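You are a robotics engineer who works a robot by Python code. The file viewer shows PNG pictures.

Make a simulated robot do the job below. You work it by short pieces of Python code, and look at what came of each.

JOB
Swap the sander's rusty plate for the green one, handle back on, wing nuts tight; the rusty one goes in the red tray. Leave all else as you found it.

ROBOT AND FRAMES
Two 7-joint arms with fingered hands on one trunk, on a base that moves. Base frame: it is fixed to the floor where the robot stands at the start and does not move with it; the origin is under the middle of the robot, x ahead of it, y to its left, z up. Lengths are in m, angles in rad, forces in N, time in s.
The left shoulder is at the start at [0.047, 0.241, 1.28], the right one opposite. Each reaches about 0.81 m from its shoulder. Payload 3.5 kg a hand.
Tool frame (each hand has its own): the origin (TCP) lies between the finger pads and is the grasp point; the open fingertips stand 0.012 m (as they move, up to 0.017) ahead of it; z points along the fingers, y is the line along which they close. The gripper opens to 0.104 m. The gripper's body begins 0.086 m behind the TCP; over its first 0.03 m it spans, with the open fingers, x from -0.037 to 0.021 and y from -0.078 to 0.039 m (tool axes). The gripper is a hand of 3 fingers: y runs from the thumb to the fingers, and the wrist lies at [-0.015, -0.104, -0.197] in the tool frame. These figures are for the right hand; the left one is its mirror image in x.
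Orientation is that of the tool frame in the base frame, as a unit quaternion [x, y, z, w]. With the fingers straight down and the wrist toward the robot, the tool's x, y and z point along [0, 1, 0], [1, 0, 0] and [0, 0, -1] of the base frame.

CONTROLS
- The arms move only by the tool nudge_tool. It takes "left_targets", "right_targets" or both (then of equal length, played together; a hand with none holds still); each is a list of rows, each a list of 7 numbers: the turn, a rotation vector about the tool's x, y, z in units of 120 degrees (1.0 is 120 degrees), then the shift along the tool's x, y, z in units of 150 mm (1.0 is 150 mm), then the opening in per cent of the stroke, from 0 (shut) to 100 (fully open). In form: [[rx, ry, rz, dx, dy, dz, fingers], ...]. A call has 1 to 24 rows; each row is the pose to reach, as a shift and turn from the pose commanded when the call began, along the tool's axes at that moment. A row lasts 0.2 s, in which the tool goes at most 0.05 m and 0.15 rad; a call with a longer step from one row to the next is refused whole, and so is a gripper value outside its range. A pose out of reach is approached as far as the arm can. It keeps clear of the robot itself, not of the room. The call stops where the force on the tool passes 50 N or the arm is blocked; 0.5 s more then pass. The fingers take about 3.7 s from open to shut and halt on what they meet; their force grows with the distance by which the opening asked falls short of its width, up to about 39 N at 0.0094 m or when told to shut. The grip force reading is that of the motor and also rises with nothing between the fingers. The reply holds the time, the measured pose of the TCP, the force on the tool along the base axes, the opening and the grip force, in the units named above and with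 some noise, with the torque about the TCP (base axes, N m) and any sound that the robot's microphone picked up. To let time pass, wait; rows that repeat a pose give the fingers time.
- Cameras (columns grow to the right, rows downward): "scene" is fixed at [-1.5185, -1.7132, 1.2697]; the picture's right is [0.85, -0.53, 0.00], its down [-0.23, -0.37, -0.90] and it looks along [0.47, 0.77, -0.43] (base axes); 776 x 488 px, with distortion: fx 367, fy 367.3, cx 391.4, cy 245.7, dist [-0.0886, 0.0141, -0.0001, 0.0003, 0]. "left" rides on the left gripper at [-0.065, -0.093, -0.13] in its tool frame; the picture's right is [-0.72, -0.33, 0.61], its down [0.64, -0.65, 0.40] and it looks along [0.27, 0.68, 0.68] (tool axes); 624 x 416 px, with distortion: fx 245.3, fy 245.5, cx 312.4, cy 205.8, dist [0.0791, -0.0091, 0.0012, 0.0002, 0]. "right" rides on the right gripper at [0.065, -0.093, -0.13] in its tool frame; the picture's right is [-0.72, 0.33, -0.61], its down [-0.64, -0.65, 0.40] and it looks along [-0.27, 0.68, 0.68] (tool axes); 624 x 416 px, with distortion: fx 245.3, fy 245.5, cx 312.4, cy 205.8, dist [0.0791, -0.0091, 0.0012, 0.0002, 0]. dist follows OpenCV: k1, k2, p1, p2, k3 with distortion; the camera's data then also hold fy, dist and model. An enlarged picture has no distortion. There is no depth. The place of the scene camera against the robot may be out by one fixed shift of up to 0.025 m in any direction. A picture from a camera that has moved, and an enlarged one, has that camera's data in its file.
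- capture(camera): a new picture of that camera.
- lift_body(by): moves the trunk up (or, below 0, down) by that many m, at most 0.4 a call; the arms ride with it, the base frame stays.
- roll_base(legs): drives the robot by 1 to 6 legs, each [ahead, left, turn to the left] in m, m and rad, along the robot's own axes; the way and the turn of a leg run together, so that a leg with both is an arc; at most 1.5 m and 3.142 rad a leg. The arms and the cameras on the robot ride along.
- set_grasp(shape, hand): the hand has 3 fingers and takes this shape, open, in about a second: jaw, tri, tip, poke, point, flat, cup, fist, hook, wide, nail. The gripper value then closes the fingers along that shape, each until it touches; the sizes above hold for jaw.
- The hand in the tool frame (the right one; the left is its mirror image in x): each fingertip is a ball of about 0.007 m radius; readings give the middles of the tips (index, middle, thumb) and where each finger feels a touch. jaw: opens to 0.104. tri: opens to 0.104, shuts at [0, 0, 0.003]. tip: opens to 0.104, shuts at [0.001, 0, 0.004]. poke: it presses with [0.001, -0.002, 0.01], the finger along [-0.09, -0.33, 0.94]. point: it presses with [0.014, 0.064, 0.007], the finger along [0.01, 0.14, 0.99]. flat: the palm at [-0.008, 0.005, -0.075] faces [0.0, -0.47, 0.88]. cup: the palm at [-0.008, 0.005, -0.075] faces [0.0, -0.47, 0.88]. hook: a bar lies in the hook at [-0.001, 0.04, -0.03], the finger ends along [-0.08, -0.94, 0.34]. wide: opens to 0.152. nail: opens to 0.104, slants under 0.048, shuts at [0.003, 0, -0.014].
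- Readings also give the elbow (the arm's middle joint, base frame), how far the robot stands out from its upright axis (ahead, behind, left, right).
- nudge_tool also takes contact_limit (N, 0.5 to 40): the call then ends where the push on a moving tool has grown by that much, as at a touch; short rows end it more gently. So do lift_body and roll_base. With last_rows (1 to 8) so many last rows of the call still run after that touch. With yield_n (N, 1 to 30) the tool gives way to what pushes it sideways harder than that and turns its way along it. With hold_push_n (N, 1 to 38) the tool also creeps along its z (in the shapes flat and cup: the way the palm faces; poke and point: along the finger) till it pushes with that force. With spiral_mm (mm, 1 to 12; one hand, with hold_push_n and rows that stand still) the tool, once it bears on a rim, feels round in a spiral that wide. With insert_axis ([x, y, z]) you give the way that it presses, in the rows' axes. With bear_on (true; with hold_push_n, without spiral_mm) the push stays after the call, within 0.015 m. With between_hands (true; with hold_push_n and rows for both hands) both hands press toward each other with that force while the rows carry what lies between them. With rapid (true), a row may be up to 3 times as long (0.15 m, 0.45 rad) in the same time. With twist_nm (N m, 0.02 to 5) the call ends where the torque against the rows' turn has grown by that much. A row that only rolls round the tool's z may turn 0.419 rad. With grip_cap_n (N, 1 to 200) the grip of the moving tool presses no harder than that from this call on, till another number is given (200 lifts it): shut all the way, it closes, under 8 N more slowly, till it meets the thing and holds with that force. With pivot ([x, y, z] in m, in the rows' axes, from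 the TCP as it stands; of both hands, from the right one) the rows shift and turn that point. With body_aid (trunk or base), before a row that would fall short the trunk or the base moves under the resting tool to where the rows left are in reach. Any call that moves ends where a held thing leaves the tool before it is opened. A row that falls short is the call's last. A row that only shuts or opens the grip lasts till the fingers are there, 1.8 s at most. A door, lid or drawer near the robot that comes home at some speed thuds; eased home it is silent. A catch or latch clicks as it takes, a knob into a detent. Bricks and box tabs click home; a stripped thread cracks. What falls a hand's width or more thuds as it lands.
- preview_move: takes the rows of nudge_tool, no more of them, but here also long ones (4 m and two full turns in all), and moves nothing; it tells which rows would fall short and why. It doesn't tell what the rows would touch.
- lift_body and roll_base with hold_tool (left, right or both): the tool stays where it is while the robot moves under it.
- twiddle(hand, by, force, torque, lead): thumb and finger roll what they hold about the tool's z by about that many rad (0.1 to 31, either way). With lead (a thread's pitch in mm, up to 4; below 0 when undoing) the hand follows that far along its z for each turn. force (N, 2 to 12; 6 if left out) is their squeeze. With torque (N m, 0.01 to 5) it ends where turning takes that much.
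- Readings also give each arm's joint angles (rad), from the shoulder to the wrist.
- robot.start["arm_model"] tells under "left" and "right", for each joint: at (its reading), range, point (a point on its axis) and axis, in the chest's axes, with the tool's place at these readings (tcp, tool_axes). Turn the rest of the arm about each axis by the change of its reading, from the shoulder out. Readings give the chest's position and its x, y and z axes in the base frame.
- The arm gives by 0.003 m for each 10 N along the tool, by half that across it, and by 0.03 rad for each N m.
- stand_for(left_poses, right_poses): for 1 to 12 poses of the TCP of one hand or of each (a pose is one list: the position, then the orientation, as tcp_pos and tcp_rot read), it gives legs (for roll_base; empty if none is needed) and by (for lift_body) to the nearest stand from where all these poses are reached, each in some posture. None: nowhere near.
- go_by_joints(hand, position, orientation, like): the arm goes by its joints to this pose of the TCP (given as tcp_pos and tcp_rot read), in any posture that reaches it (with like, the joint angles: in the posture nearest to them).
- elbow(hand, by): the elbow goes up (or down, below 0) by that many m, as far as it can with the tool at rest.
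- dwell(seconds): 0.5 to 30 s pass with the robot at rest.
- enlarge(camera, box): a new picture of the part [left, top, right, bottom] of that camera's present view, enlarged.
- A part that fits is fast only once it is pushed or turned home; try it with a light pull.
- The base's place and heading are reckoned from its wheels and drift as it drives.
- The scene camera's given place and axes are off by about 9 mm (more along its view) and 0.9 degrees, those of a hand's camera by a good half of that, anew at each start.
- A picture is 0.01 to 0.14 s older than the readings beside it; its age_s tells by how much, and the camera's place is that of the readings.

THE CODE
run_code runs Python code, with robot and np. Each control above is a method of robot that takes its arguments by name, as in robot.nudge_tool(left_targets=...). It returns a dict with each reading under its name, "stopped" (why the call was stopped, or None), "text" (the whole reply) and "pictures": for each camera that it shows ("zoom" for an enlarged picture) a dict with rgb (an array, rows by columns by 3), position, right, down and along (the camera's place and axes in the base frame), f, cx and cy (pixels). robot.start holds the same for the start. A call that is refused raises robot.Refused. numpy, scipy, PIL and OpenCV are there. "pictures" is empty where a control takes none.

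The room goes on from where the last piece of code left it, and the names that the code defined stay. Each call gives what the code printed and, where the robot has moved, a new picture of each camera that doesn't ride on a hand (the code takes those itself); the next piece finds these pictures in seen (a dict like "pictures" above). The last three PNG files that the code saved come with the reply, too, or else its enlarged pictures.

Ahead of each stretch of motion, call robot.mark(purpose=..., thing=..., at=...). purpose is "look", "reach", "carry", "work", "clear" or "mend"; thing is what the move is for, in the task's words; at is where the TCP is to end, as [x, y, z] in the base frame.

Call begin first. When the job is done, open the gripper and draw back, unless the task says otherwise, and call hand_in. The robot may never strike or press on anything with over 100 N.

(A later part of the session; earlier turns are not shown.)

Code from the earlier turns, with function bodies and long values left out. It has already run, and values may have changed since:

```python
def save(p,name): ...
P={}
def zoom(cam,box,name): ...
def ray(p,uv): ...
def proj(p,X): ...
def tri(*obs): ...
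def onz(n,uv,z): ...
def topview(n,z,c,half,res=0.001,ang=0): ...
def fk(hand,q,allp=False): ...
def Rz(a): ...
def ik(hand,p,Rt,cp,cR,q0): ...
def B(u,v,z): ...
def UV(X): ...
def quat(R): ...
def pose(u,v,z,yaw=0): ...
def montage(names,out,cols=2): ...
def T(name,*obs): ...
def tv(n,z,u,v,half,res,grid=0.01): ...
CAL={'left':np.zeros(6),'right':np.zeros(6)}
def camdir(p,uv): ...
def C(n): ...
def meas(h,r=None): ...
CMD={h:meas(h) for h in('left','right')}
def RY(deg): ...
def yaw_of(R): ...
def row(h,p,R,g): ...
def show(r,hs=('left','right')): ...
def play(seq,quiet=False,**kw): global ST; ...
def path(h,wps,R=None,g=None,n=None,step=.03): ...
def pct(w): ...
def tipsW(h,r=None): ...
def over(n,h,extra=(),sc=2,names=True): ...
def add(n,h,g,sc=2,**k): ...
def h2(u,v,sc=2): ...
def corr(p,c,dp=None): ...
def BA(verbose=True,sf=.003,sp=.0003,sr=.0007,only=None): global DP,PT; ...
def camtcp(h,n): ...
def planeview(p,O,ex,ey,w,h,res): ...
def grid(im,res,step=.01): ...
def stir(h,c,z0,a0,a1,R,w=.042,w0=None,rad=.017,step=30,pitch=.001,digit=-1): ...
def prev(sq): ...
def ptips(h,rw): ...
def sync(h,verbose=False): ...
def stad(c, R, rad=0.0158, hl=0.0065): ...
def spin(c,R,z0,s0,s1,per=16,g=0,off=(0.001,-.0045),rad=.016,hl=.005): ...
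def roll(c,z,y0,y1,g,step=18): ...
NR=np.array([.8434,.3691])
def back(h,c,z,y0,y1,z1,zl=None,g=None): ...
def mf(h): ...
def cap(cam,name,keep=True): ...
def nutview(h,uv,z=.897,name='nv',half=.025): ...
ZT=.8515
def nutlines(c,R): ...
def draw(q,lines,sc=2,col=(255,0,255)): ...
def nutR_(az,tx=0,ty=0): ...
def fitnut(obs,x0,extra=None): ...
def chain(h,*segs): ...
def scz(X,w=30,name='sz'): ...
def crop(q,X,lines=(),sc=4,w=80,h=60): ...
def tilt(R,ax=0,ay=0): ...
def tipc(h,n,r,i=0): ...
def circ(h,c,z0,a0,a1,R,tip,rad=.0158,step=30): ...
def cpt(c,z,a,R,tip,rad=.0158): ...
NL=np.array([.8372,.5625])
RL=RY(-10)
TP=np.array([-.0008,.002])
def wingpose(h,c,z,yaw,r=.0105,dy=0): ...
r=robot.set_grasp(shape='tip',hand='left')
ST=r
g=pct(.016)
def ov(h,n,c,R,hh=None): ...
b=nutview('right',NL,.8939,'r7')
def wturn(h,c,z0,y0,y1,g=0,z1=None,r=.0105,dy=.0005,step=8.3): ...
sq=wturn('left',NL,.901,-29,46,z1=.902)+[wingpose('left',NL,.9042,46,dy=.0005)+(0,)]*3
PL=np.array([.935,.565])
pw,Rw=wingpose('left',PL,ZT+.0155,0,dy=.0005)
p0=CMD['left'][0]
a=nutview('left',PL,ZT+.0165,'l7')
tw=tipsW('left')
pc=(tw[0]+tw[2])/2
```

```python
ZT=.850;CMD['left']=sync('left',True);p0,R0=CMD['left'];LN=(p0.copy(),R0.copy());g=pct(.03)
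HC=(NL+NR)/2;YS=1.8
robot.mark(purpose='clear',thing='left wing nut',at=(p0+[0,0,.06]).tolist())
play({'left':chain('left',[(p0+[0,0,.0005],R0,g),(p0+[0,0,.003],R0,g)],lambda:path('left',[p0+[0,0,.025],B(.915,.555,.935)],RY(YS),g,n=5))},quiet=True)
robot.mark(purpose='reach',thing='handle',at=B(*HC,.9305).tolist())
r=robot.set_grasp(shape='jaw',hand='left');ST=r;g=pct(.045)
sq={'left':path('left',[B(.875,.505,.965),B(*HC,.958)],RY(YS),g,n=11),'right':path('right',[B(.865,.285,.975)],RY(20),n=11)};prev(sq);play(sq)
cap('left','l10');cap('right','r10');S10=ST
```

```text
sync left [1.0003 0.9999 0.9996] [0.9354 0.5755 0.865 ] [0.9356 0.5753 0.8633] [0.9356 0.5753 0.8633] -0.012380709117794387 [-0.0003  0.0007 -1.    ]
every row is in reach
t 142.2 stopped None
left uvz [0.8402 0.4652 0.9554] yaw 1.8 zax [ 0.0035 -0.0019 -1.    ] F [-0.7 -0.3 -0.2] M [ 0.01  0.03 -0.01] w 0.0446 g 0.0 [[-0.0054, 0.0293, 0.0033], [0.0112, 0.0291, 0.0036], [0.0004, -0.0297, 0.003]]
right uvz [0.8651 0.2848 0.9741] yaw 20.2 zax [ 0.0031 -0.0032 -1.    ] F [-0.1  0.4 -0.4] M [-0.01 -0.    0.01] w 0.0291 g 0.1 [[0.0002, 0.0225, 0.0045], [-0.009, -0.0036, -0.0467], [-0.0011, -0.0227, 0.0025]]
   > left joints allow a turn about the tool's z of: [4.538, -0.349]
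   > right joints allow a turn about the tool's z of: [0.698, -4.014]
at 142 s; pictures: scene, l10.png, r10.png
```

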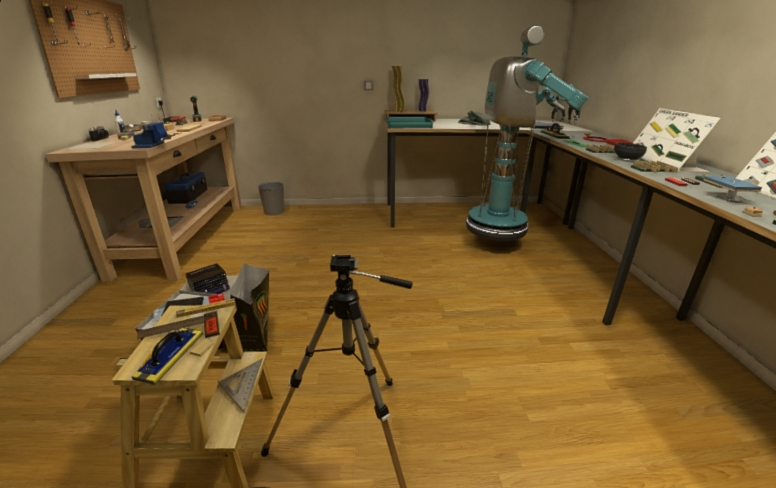

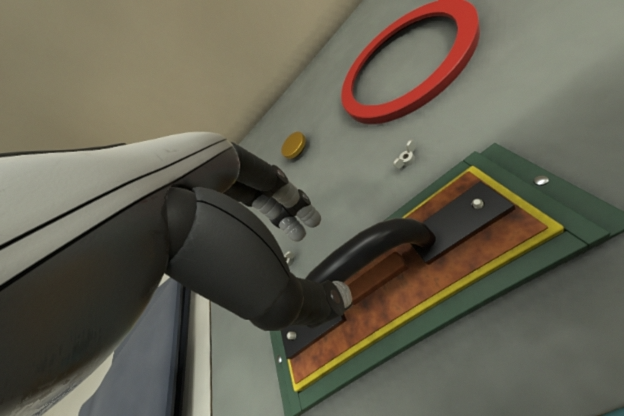

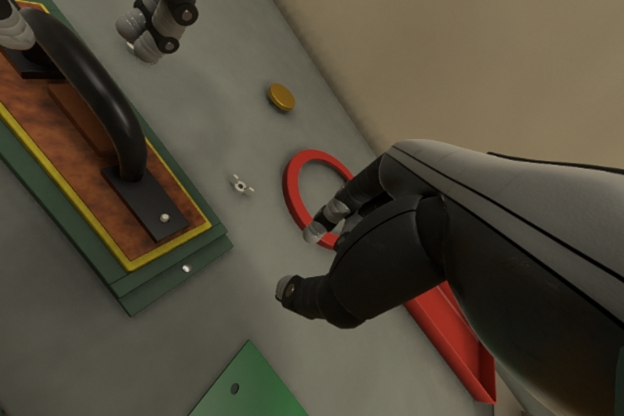

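```python
ZS=.8868
montage([nutview('left',NL,ZS,'l7'),nutview('left',NR,ZS,'l8'),nutview('right',NR,ZS,'r7')],'m.png',1)
zoom('right',[350,270,569,416],'r10a')
print(UV(camtcp('left','l7')[0]))
q=corr(P['r10'],CAL['right'])
for uv in [(495,403),(494,358),(477,400),(408,301)]: print(UV(onz(q,uv,.882)),UV(onz(q,uv,.85)))
for uv in [(300,192),(319,154),(292,199)]: print(UV(onz(C('r2'),uv,.882)),UV(onz(C('r2'),uv,.85)))
```

```text
r10a 2.96 times; it has an f, cx and cy of its own (414, 624, 3)
[0.8398 0.4671 0.956 ]
[ 1.0925 -0.0936  0.882 ] [ 1.1408 -0.1527  0.85  ]
[ 1.1696 -0.0913  0.882 ] [ 1.2292 -0.15    0.85  ]
[ 1.0593 -0.0524  0.882 ] [ 1.1028 -0.1055  0.85  ]
[1.0569 0.1125 0.882 ] [1.1    0.0835 0.85  ]
[1.0755 0.1737 0.882 ] [1.1085 0.1646 0.85  ]
[1.1861 0.1794 0.882 ] [1.2323 0.1711 0.85  ]
[1.0526 0.1789 0.882 ] [1.0828 0.1705 0.85  ]
at 142 s; pictures: m.png, r10a.png
```

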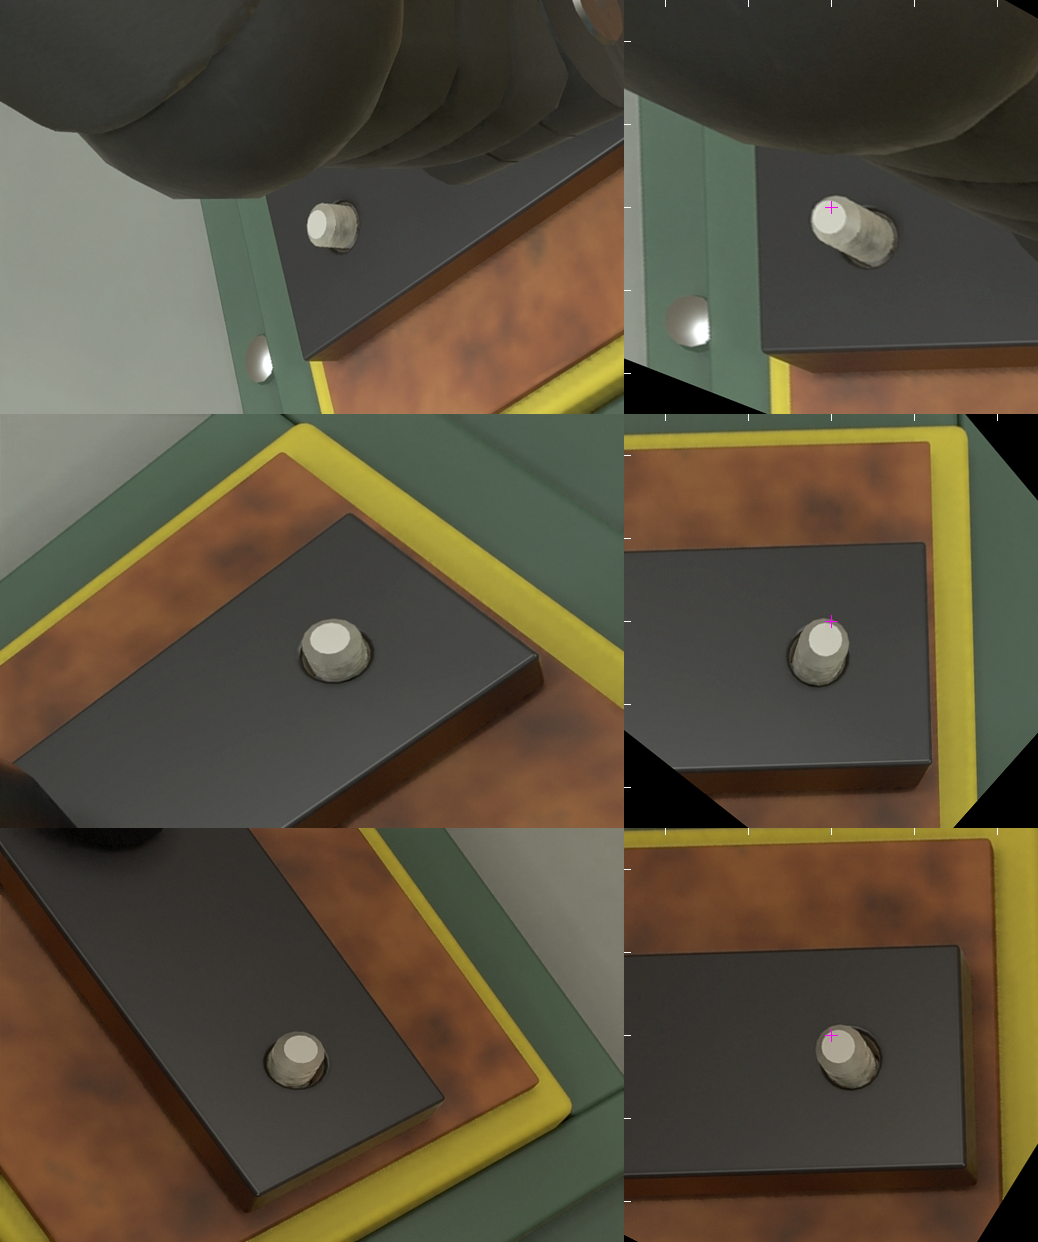

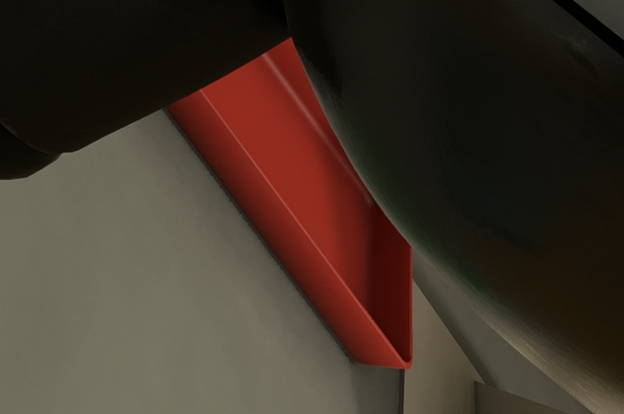

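```python
HC=np.array([.8394,.4645]);YS=1.6;RH=RY(YS)
play({'left':path('left',[B(*HC,.930)],RH,pct(.03),n=5)+[(B(*HC,.930),RH,0)]*4},grip_cap_n=16)
montage([nutview('left',NL,ZS,'l7'),nutview('left',NR,ZS,'l8'),nutview('right',HC,.928,'r7',.04)],'m.png',1)
q=scz(B(*HC,.91),40);save(q,'sz.png')
```

```text
t 145.3 stopped None
left uvz [0.8394 0.4644 0.9294] yaw 1.8 zax [ 0.0035 -0.0019 -1.    ] F [ 0.7 -0.5  0.4] M [-0.04  0.    0.01] w 0.0167 g 16.0 [[-0.0054, 0.0139, 0.0041], [0.0108, 0.0144, 0.0032], [-0.0003, -0.0166, 0.0028]]
   > left_mean force: [-0.29, 0.13, -0.17]
   > left_touch: [[-0.0047, 0.0082, 0.0032], [0.0114, 0.0088, 0.0037], [-0.0006, -0.0118, 0.0018]]
   > right_mean force: [0.12, 0.07, -0.13]
   > left joints allow a turn about the tool's z of: [4.538, -0.698]
at 145 s; pictures: scene, m.png, sz.png
```

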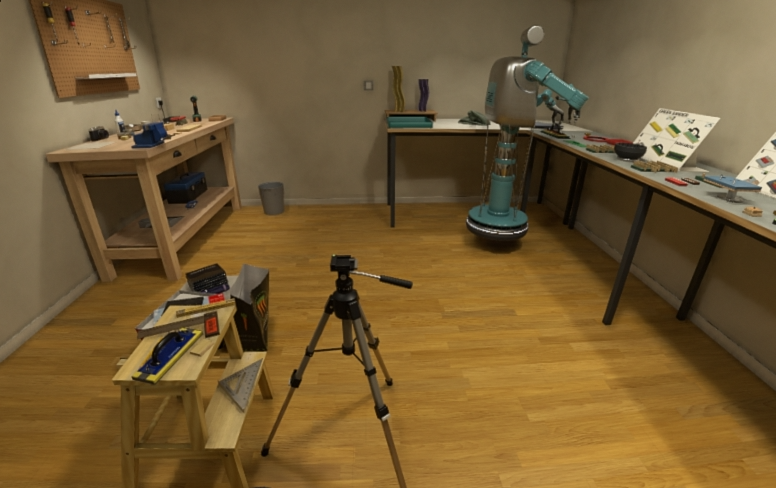

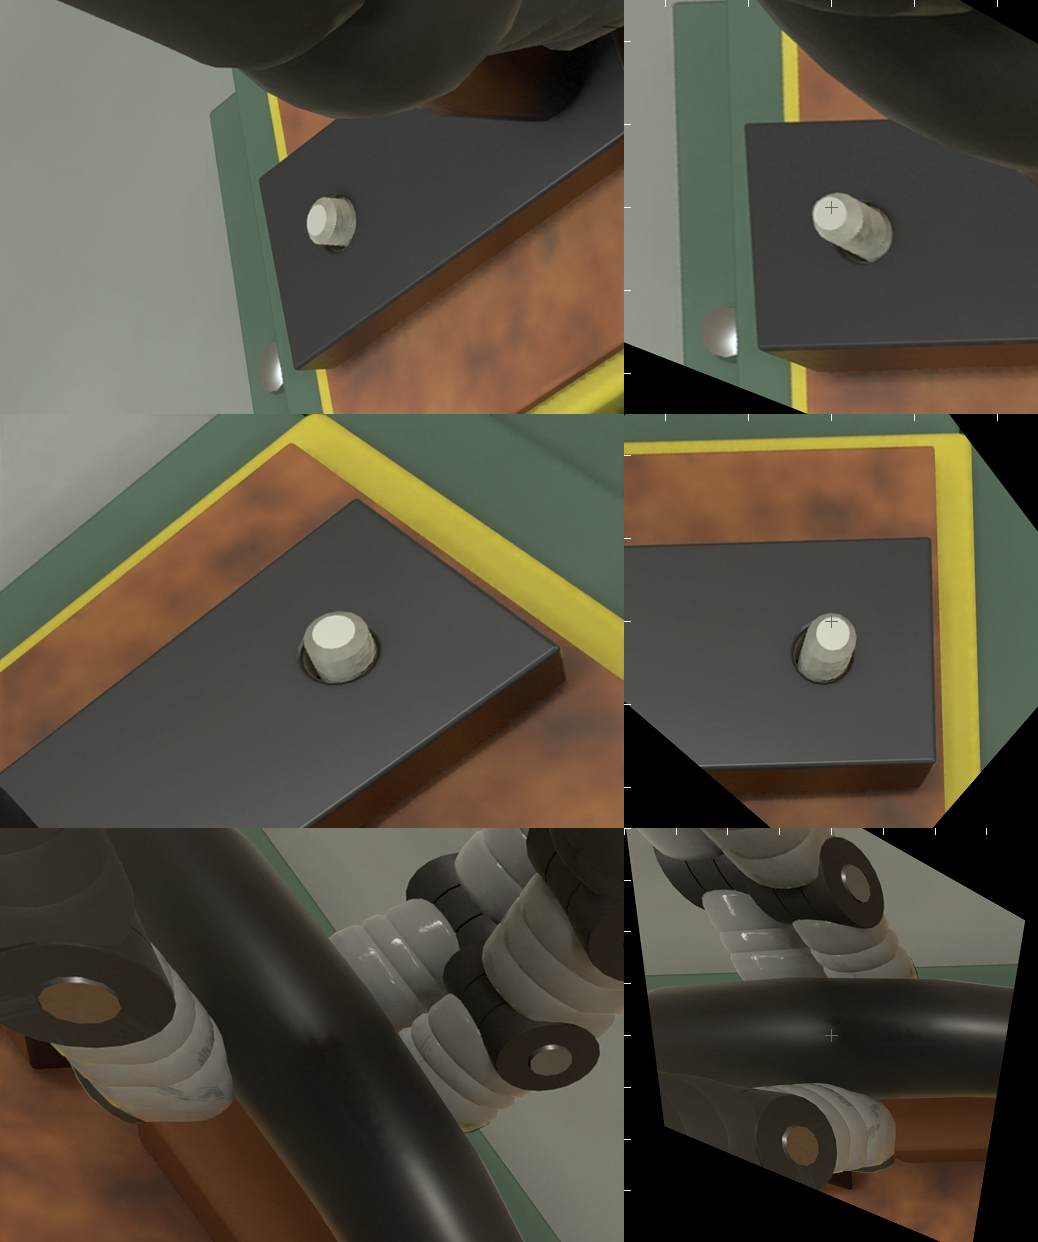

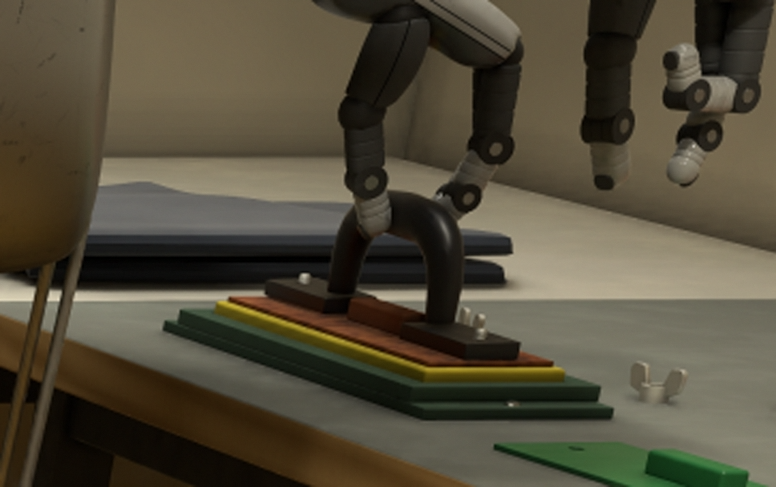

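```python
P['hL0']=P['l7'];P['hR0']=P['l8'];SH0=ST
robot.mark(purpose='carry',thing='handle',at=B(.86,.70,.99).tolist())
play({'left':[(B(*HC,zz),RH,0) for zz in (.932,.935,.939,.943,.947,.951,.954)]},contact_limit=8)
montage([nutview('left',NL,.905,'l7'),nutview('left',NR,.905,'l8')],'m.png',1)
q=scz(B(*HC,.91),40);save(q,'sz.png')
```

```text
t 147.1 stopped None
left uvz [0.8385 0.4645 0.9535] yaw 1.8 zax [ 0.0035 -0.0019 -1.    ] F [ 0.1 -0.5 -0.3] M [-0.   -0.04 -0.01] w 0.0167 g 16.2 [[-0.0054, 0.0139, 0.0041], [0.0108, 0.0144, 0.0032], [-0.0003, -0.0166, 0.0028]]
   > left_touch: [[-0.0046, 0.009, 0.0027], [0.0113, 0.0096, 0.0034], [-0.0003, -0.0117, 0.002]]
   > left joints allow a turn about the tool's z of: [4.538, -0.524]
at 147 s; pictures: scene, m.png, sz.png
```

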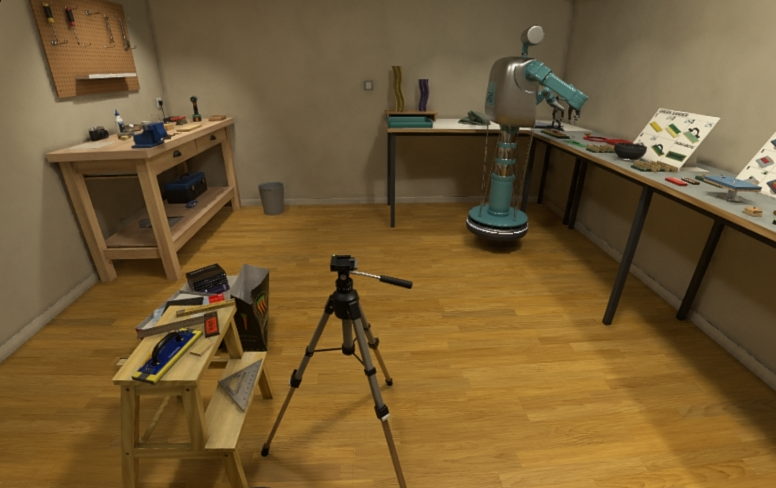

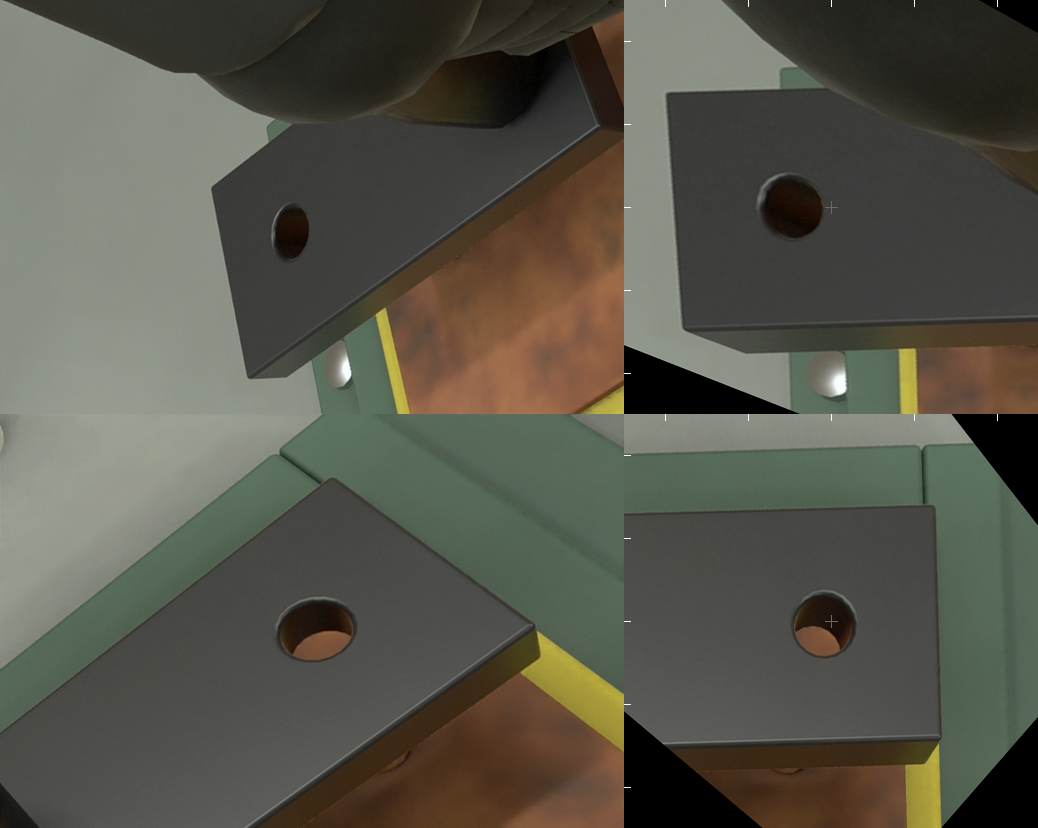

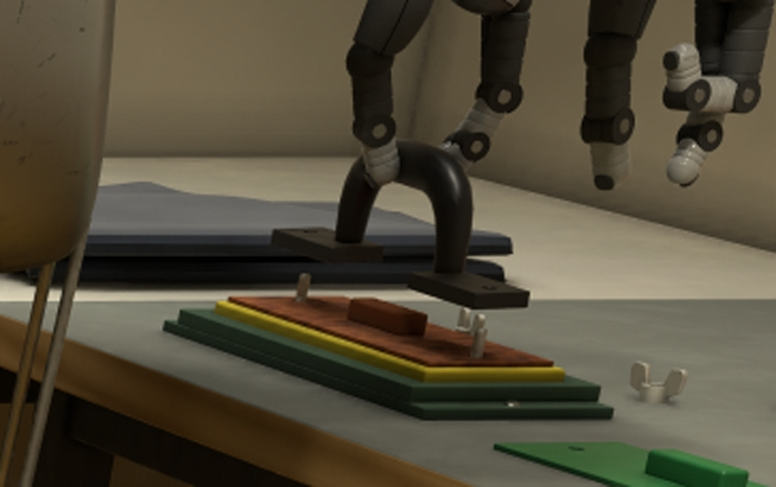

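```python
P['hL1']=P['l7'];P['hR1']=P['l8']
RC=np.array([.8393,.4655]);TC=np.array([1.138,.042]);GC=UV((PT['ghL']+PT['ghR'])/2)[:2];YG=np.degrees(np.arctan2(*(UV(PT['ghR'])-UV(PT['ghL']))[:2]*[1,-1]));print(GC,YG)
LP=(B(.84,.705,.985),RH,0)
def prev(sq): print([l for l in robot.preview_move(**{h+'_targets':[row(h,*s) for s in sq[h]] for h in sq})['text'].split('\n') if 'fingertips' not in l])
rs=[(B(*RC,.92),RH,30),(B(*RC,.885),RH,30),(B(*RC,.915),RH,30),(B(1.0,.25,.95),RH,30),(B(*TC,.92),RY(3.4),30),(B(*TC,.867),RY(3.4),30)]
prev({'left':[LP]*3,'right':rs[:3]});prev({'left':[LP]*6,'right':rs})
print(ST['chest position'],ST['chest axes'],ST['trunk travel left (down, up)'])
```

```text
[0.8338 0.1225] 4.853520946317525
['every row is in reach']
['right hand would fall short: row 6 (row 6: the arm is stretched; short by 0.008 m and 0.0 rad; the last pose is in reach with the trunk moved by -0.1 m; with body_aid the robot looks for a place from which the rows are in reach)']
[0.603, 0.0821, 1.2829] [[0.8627, -0.5003, -0.0746], [0.5017, 0.8651, 0.0], [0.0645, -0.0375, 0.9972]] [-0.377, 0.378]
at 147 s; pictures: scene
```

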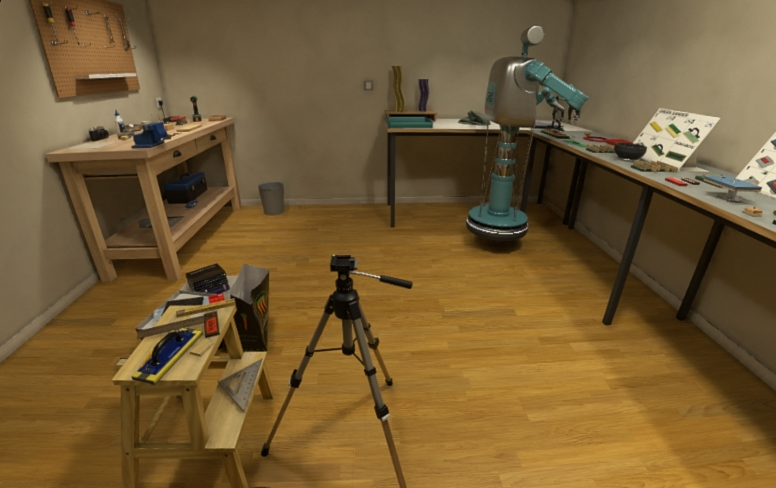

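```python
robot.mark(purpose='reach',thing='rusty plate',at=B(*RC,.8855).tolist())
r=robot.set_grasp(shape='jaw',hand='right');ST=r;g=pct(.03)
sq={'left':path('left',[B(.84,.52,.978),LP[0]],RH,0,n=11)+[LP]*4,'right':path('right',[B(.848,.41,.955),B(*RC,.908)],RH,g,n=15)};prev(sq);play(sq)
cap('left','l11');cap('right','r11');S11=ST
montage([nutview('right',RC,.8845,'r7',.04),nutview('right',NL,ZS,'r8'),nutview('right',NR,ZS,'r9'),nutview('left',NL,ZS,'l7')],'m.png',1)
print(UV(camtcp('right','r7')[0]))
```

```text
['every row is in reach']
t 151.5 stopped None
left uvz [0.8408 0.7054 0.9847] yaw 1.8 zax [ 0.0045 -0.0002 -1.    ] F [-0.3  0.2 -1.5] M [ 0.   -0.01  0.01] w 0.0166 g 15.8 [[-0.0054, 0.0139, 0.0041], [0.0095, 0.0153, 0.004], [-0.0003, -0.0166, 0.0028]]
right uvz [0.8396 0.4645 0.9071] yaw 1.8 zax [ 0.0008 -0.0027 -1.    ] F [ 0.3 -0.3  0.6] M [-0.    0.02  0.  ] w 0.03 g 0.1 [[0.0061, 0.0227, 0.0036], [-0.0113, 0.0216, 0.0037], [0.0006, -0.023, 0.0028]]
   > left_touch: [[-0.0042, 0.0084, 0.0029], [0.0109, 0.011, 0.0025], [0.0005, -0.0112, 0.0027]]
   > left joints allow a turn about the tool's z of: [3.84, -0.698]
   > right joints allow a turn about the tool's z of: [1.047, -2.793]
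[0.8407 0.4651 0.9064]
at 151 s; pictures: scene, l11.png, r11.png, m.png
```

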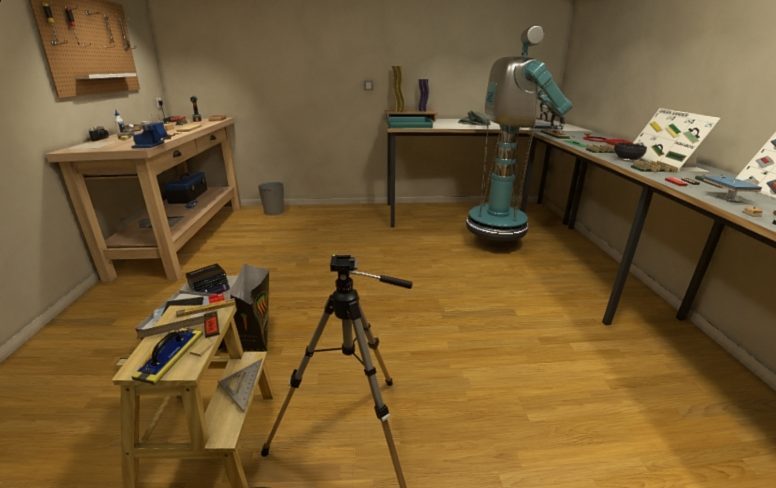

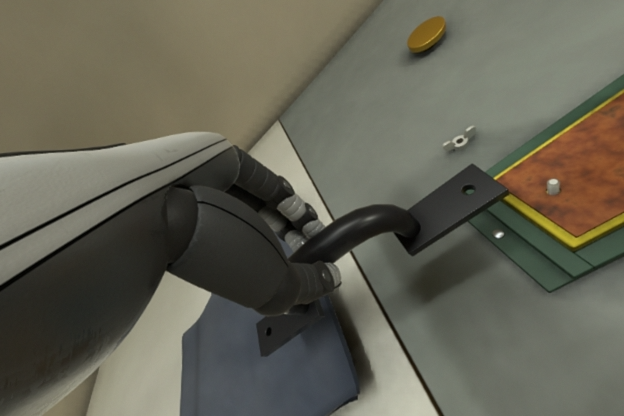

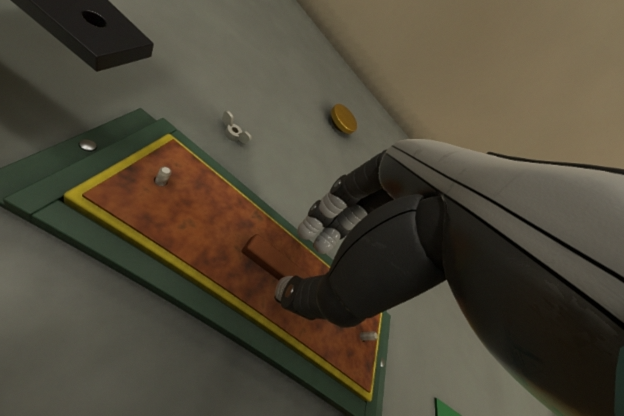

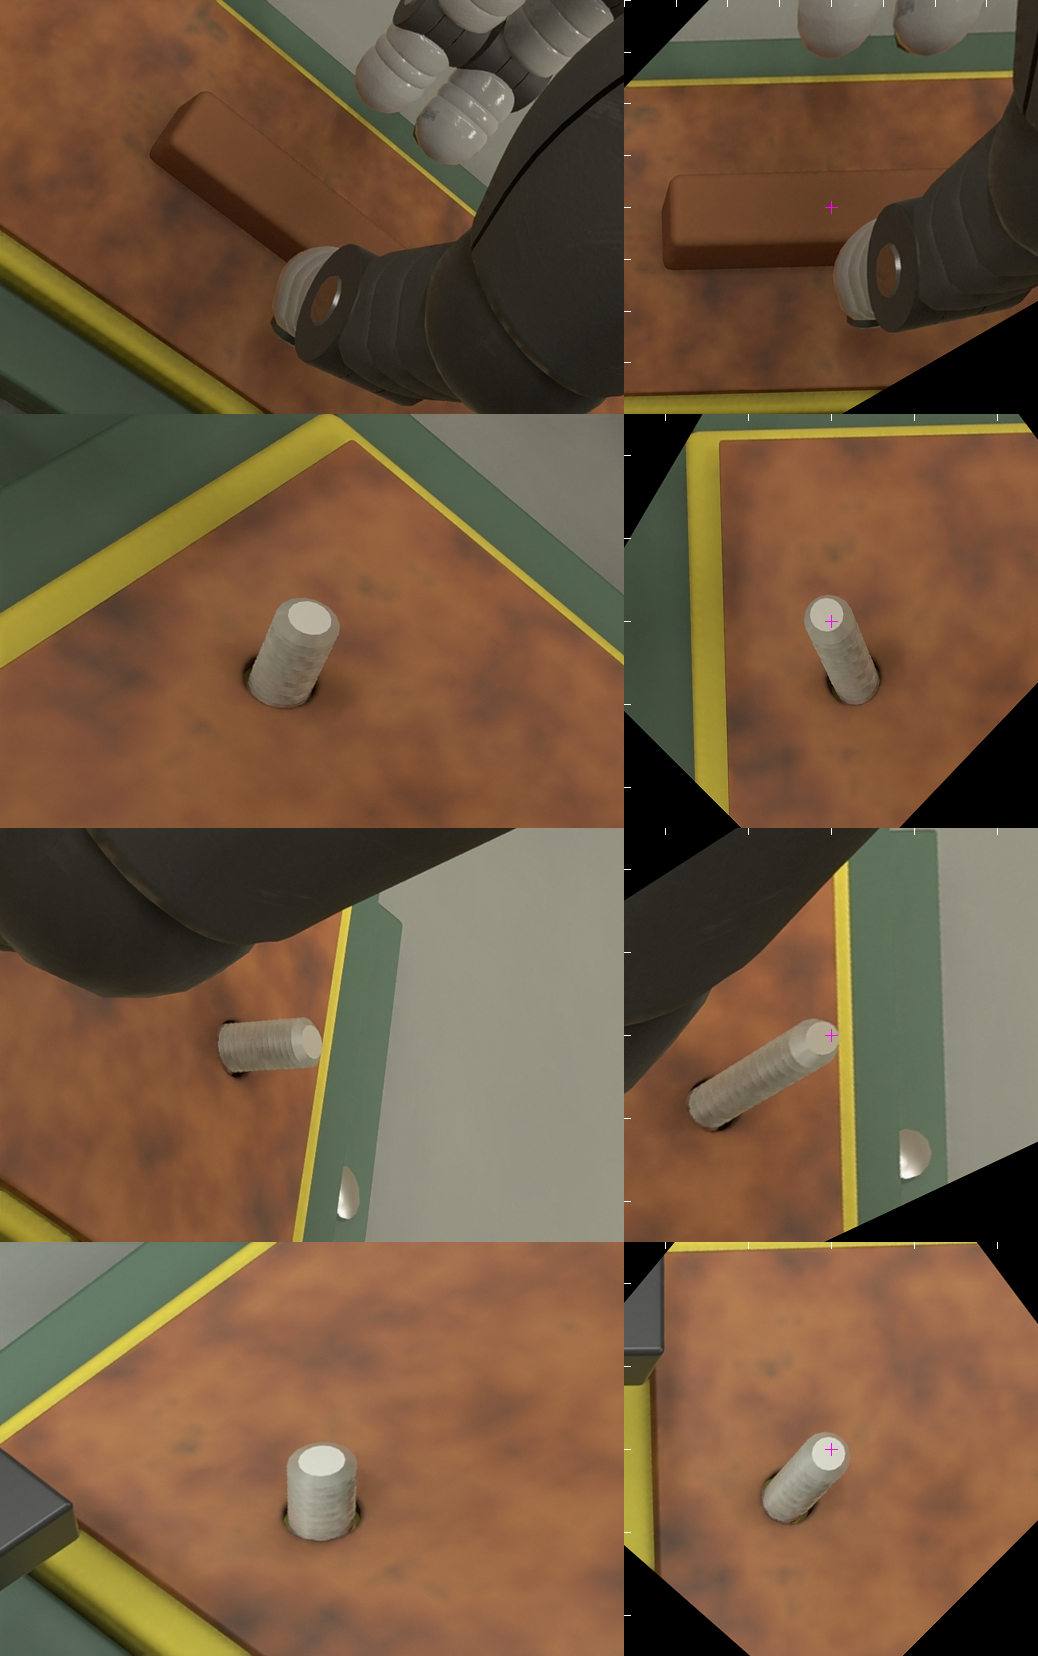

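```python
RC=np.array([.8394,.4675]);ZG_=.8862
play({'right':path('right',[B(*RC,ZG_)],RH,pct(.022),n=5)+[(B(*RC,ZG_),RH,0)]*4},grip_cap_n=18)
montage([nutview('right',RC,.8845,'r7',.04),nutview('right',NL,ZS,'r8'),nutview('right',NR,ZS,'r9')],'m.png',1)
q=scz(B(*HC,.89),40);save(q,'sz.png');print(ST['left_grasp_force'])
```

```text
t 154.7 stopped None
right uvz [0.8394 0.4665 0.8863] yaw 1.8 zax [ 0.0008 -0.0027 -1.    ] F [-0.9 -0.7 -0.1] M [ 0.02  0.04 -0.01] w 0.0112 g 17.9 [[0.0059, 0.0119, 0.003], [-0.0108, 0.0122, 0.0037], [0.0004, -0.0118, 0.0027]]
   > left_mean force: [0.04, -0.15, -0.4]
   > left_touch: [[-0.0054, 0.0096, 0.0029], [0.0107, 0.0103, 0.0029], [0.001, -0.012, 0.0023]]
   > right_mean force: [-0.58, -0.02, 0.11]
   > right_touch: [[0.006, 0.0075, 0.0027], [-0.0109, 0.0068, 0.0038], [-0.0004, -0.0075, 0.0016]]
   > right joints allow a turn about the tool's z of: [0.524, -2.793]
16.0
at 155 s; pictures: scene, m.png, sz.png
```

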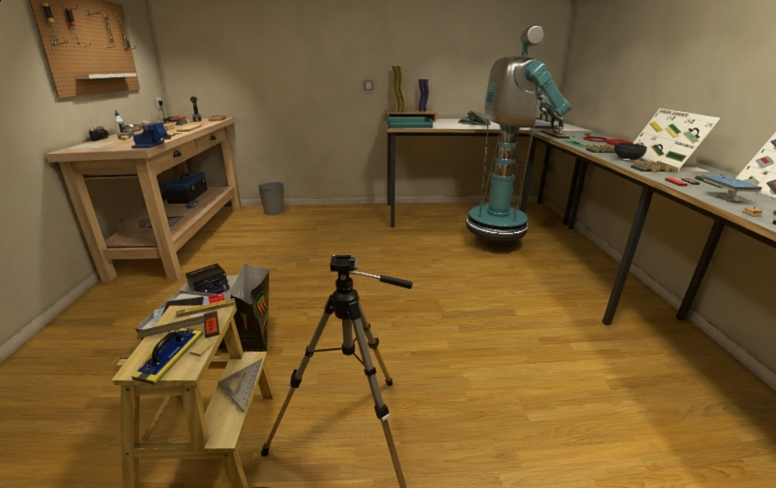

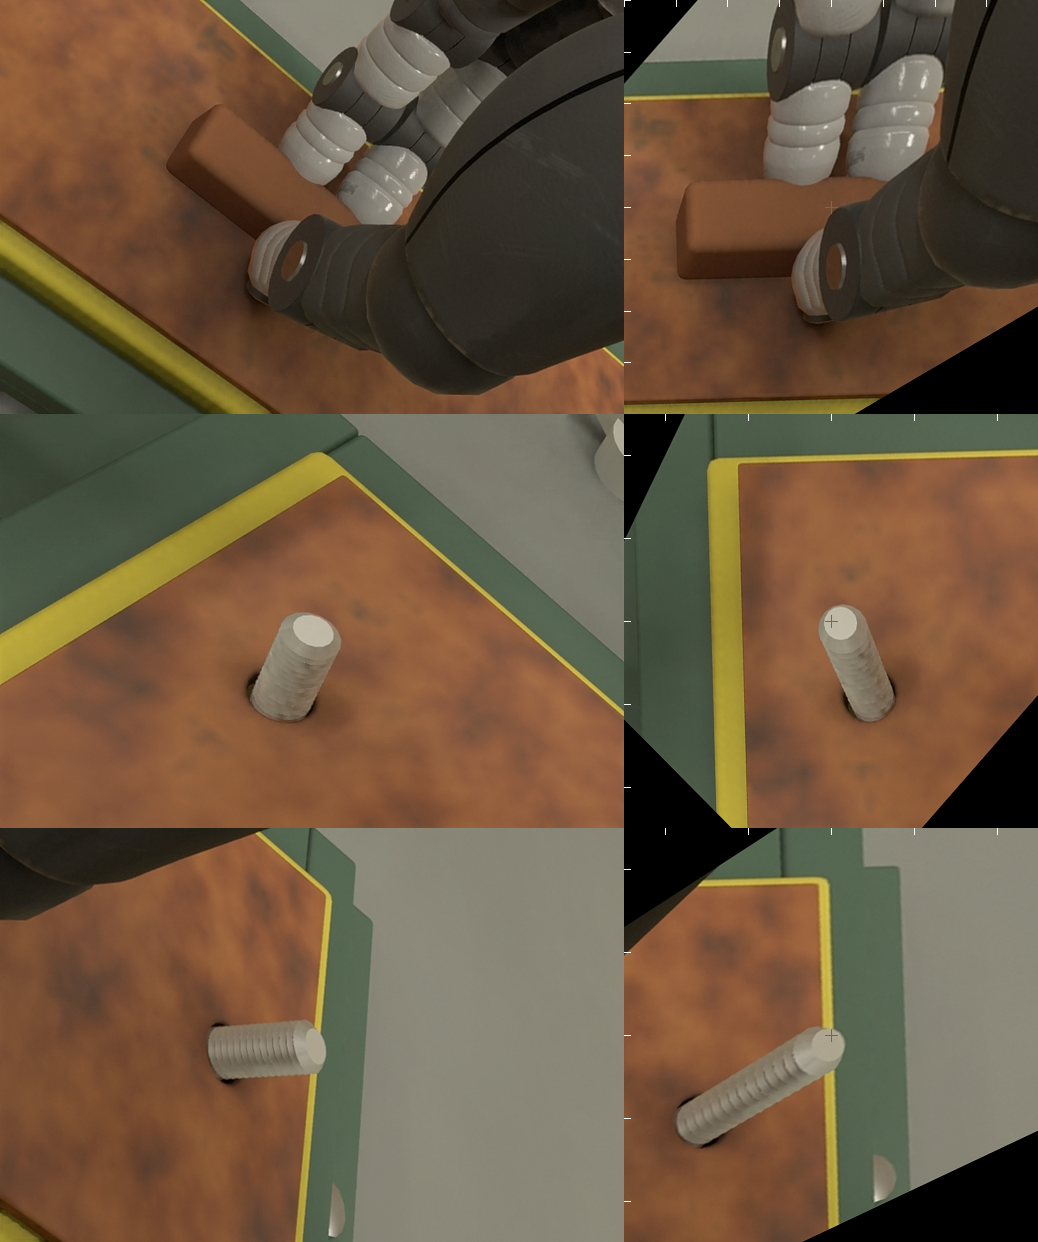

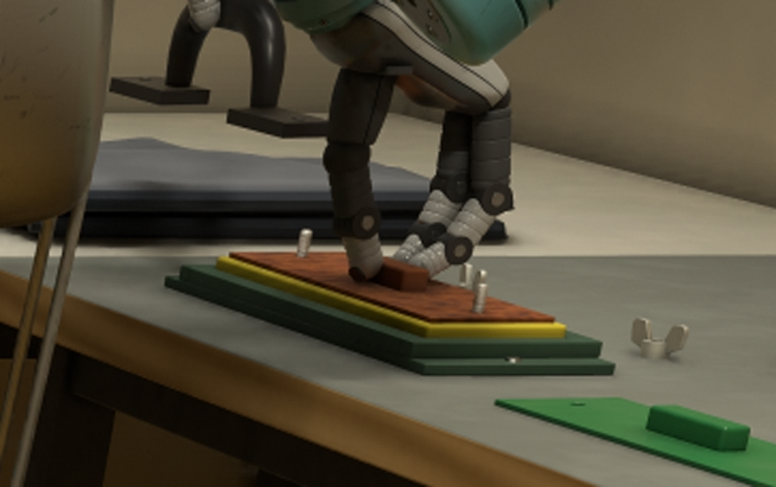

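```python
P['pL0']=P['r8'];P['pR0']=P['r9'];SP0=ST
robot.mark(purpose='carry',thing='rusty plate',at=B(*TC,.868).tolist())
play({'right':[(B(*RC,zz),RH,0) for zz in (.888,.891,.895,.899,.903,.907,.911)]},contact_limit=8)
montage([nutview('right',NL,.8975,'r8'),nutview('right',NR,.8975,'r9'),nutview('left',NL,.8975,'l7')],'m.png',1)
q=scz(B(*HC,.89),40);save(q,'sz.png')
```

```text
t 156.5 stopped None
right uvz [0.84   0.4665 0.9111] yaw 1.8 zax [ 0.0017 -0.001  -1.    ] F [-0.4 -0.6 -3.6] M [ 0.05 -0.01  0.  ] w 0.0111 g 17.7 [[0.0059, 0.0119, 0.003], [-0.0108, 0.0122, 0.0037], [0.0004, -0.0118, 0.0027]]
   > left_touch: [[-0.005, 0.0096, 0.0033], [0.0101, 0.0102, 0.0031], [0.0002, -0.0112, 0.0022]]
   > right_touch: [[0.0059, 0.0082, 0.0028], [-0.0114, 0.0075, 0.0041], [-0.0007, -0.0054, 0.0021]]
   > right joints allow a turn about the tool's z of: [1.047, -2.793]
at 157 s; pictures: scene, m.png, sz.png
```

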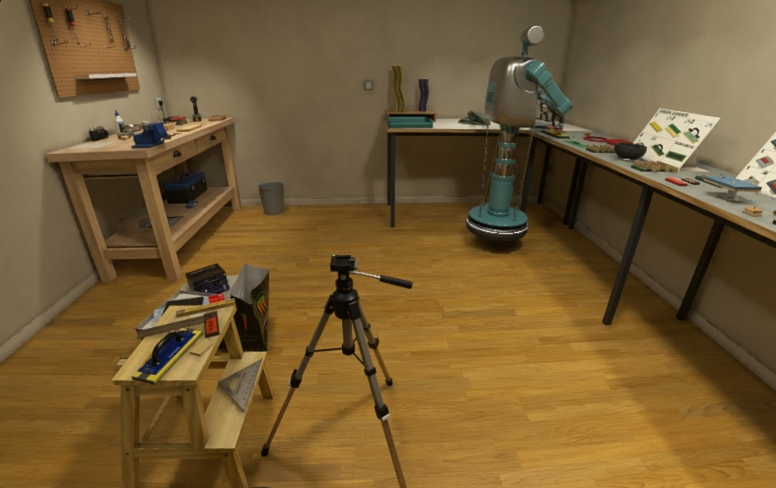

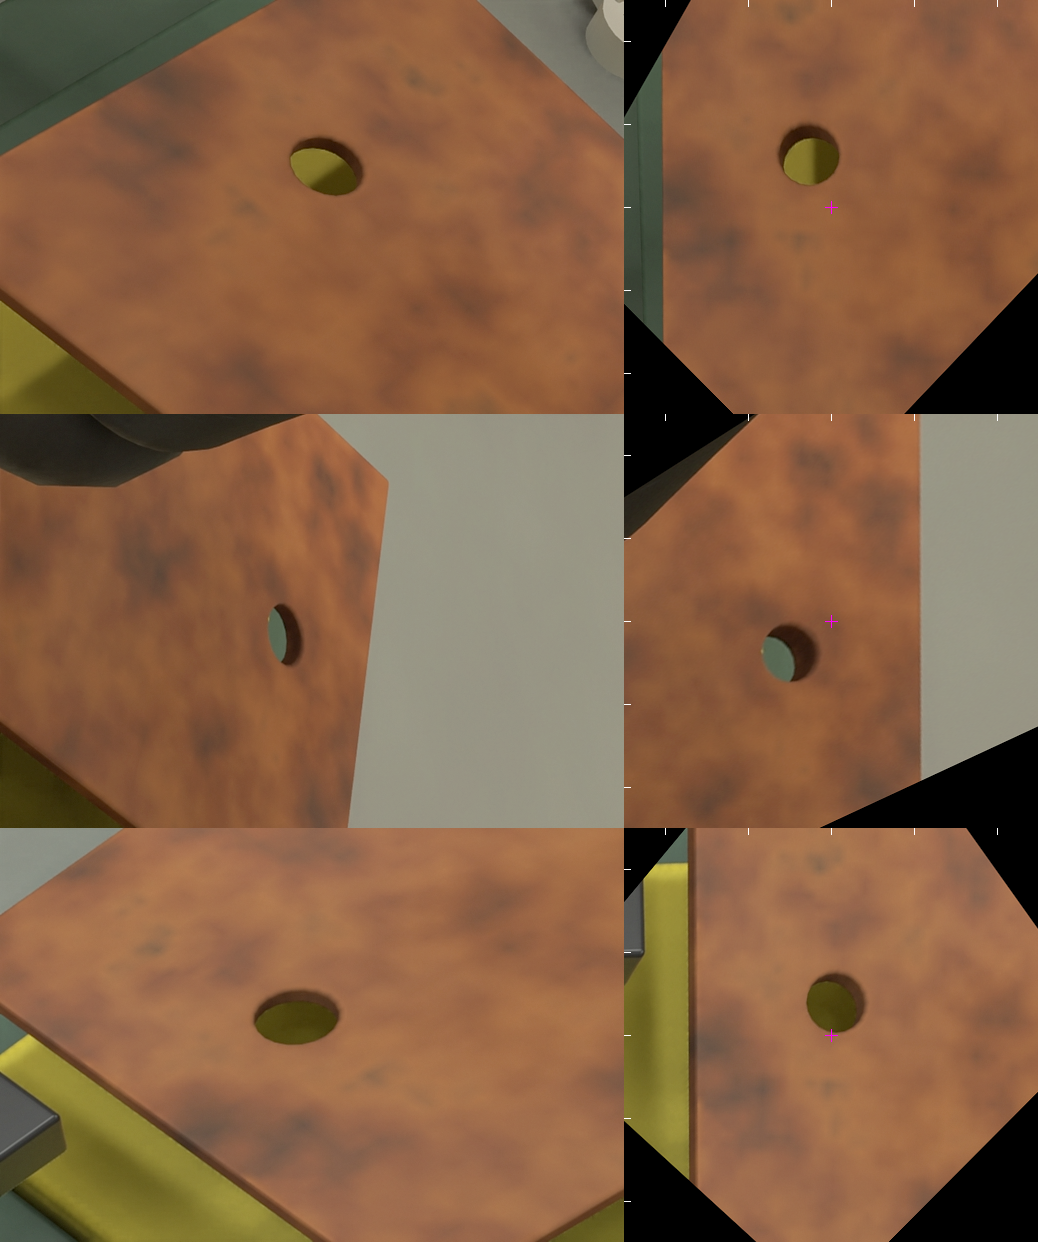

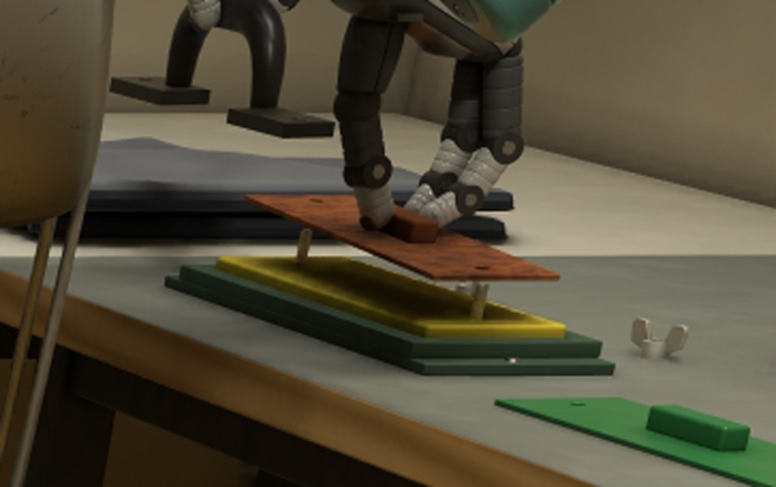

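```python
RT=RY(4.8)
sq={'right':path('right',[B(.87,.425,.94),B(1.08,.12,.95),B(*TC,.922)],RT,0,n=22)};prev(sq);play(sq)
cap('right','r12');q=corr(P['r12'],CAL['right']);P['r12c']=q
montage([tv('r12c',.882,*TC,.17,.0005,.05),tv('r12c',.908,*TC,.17,.0005,.05)],'m.png')
save(scz(B(*TC,.89),70),'sz.png')
```

```text
['every row is in reach']
t 161.4 stopped None
right uvz [1.139  0.0418 0.9233] yaw 5.1 zax [ 0.0062 -0.001  -1.    ] F [-0.1  0.3 -3.8] M [-0.02 -0.01 -0.01] w 0.0103 g 18.2 [[0.0059, 0.013, 0.0039], [-0.0105, 0.0119, 0.0024], [0.0006, -0.0109, 0.0021]]
   > left_touch: [[-0.0058, 0.0097, 0.0028], [0.0108, 0.0099, 0.0026], [-0.0001, -0.012, 0.0011]]
   > right_touch: [[0.0062, 0.008, 0.0035], [-0.01, 0.0073, 0.0034], [0.0016, -0.0063, 0.0019]]
   > right joints allow a turn about the tool's z of: [0.873, 0.0]
at 161 s; pictures: scene, r12.png, m.png, sz.png
```

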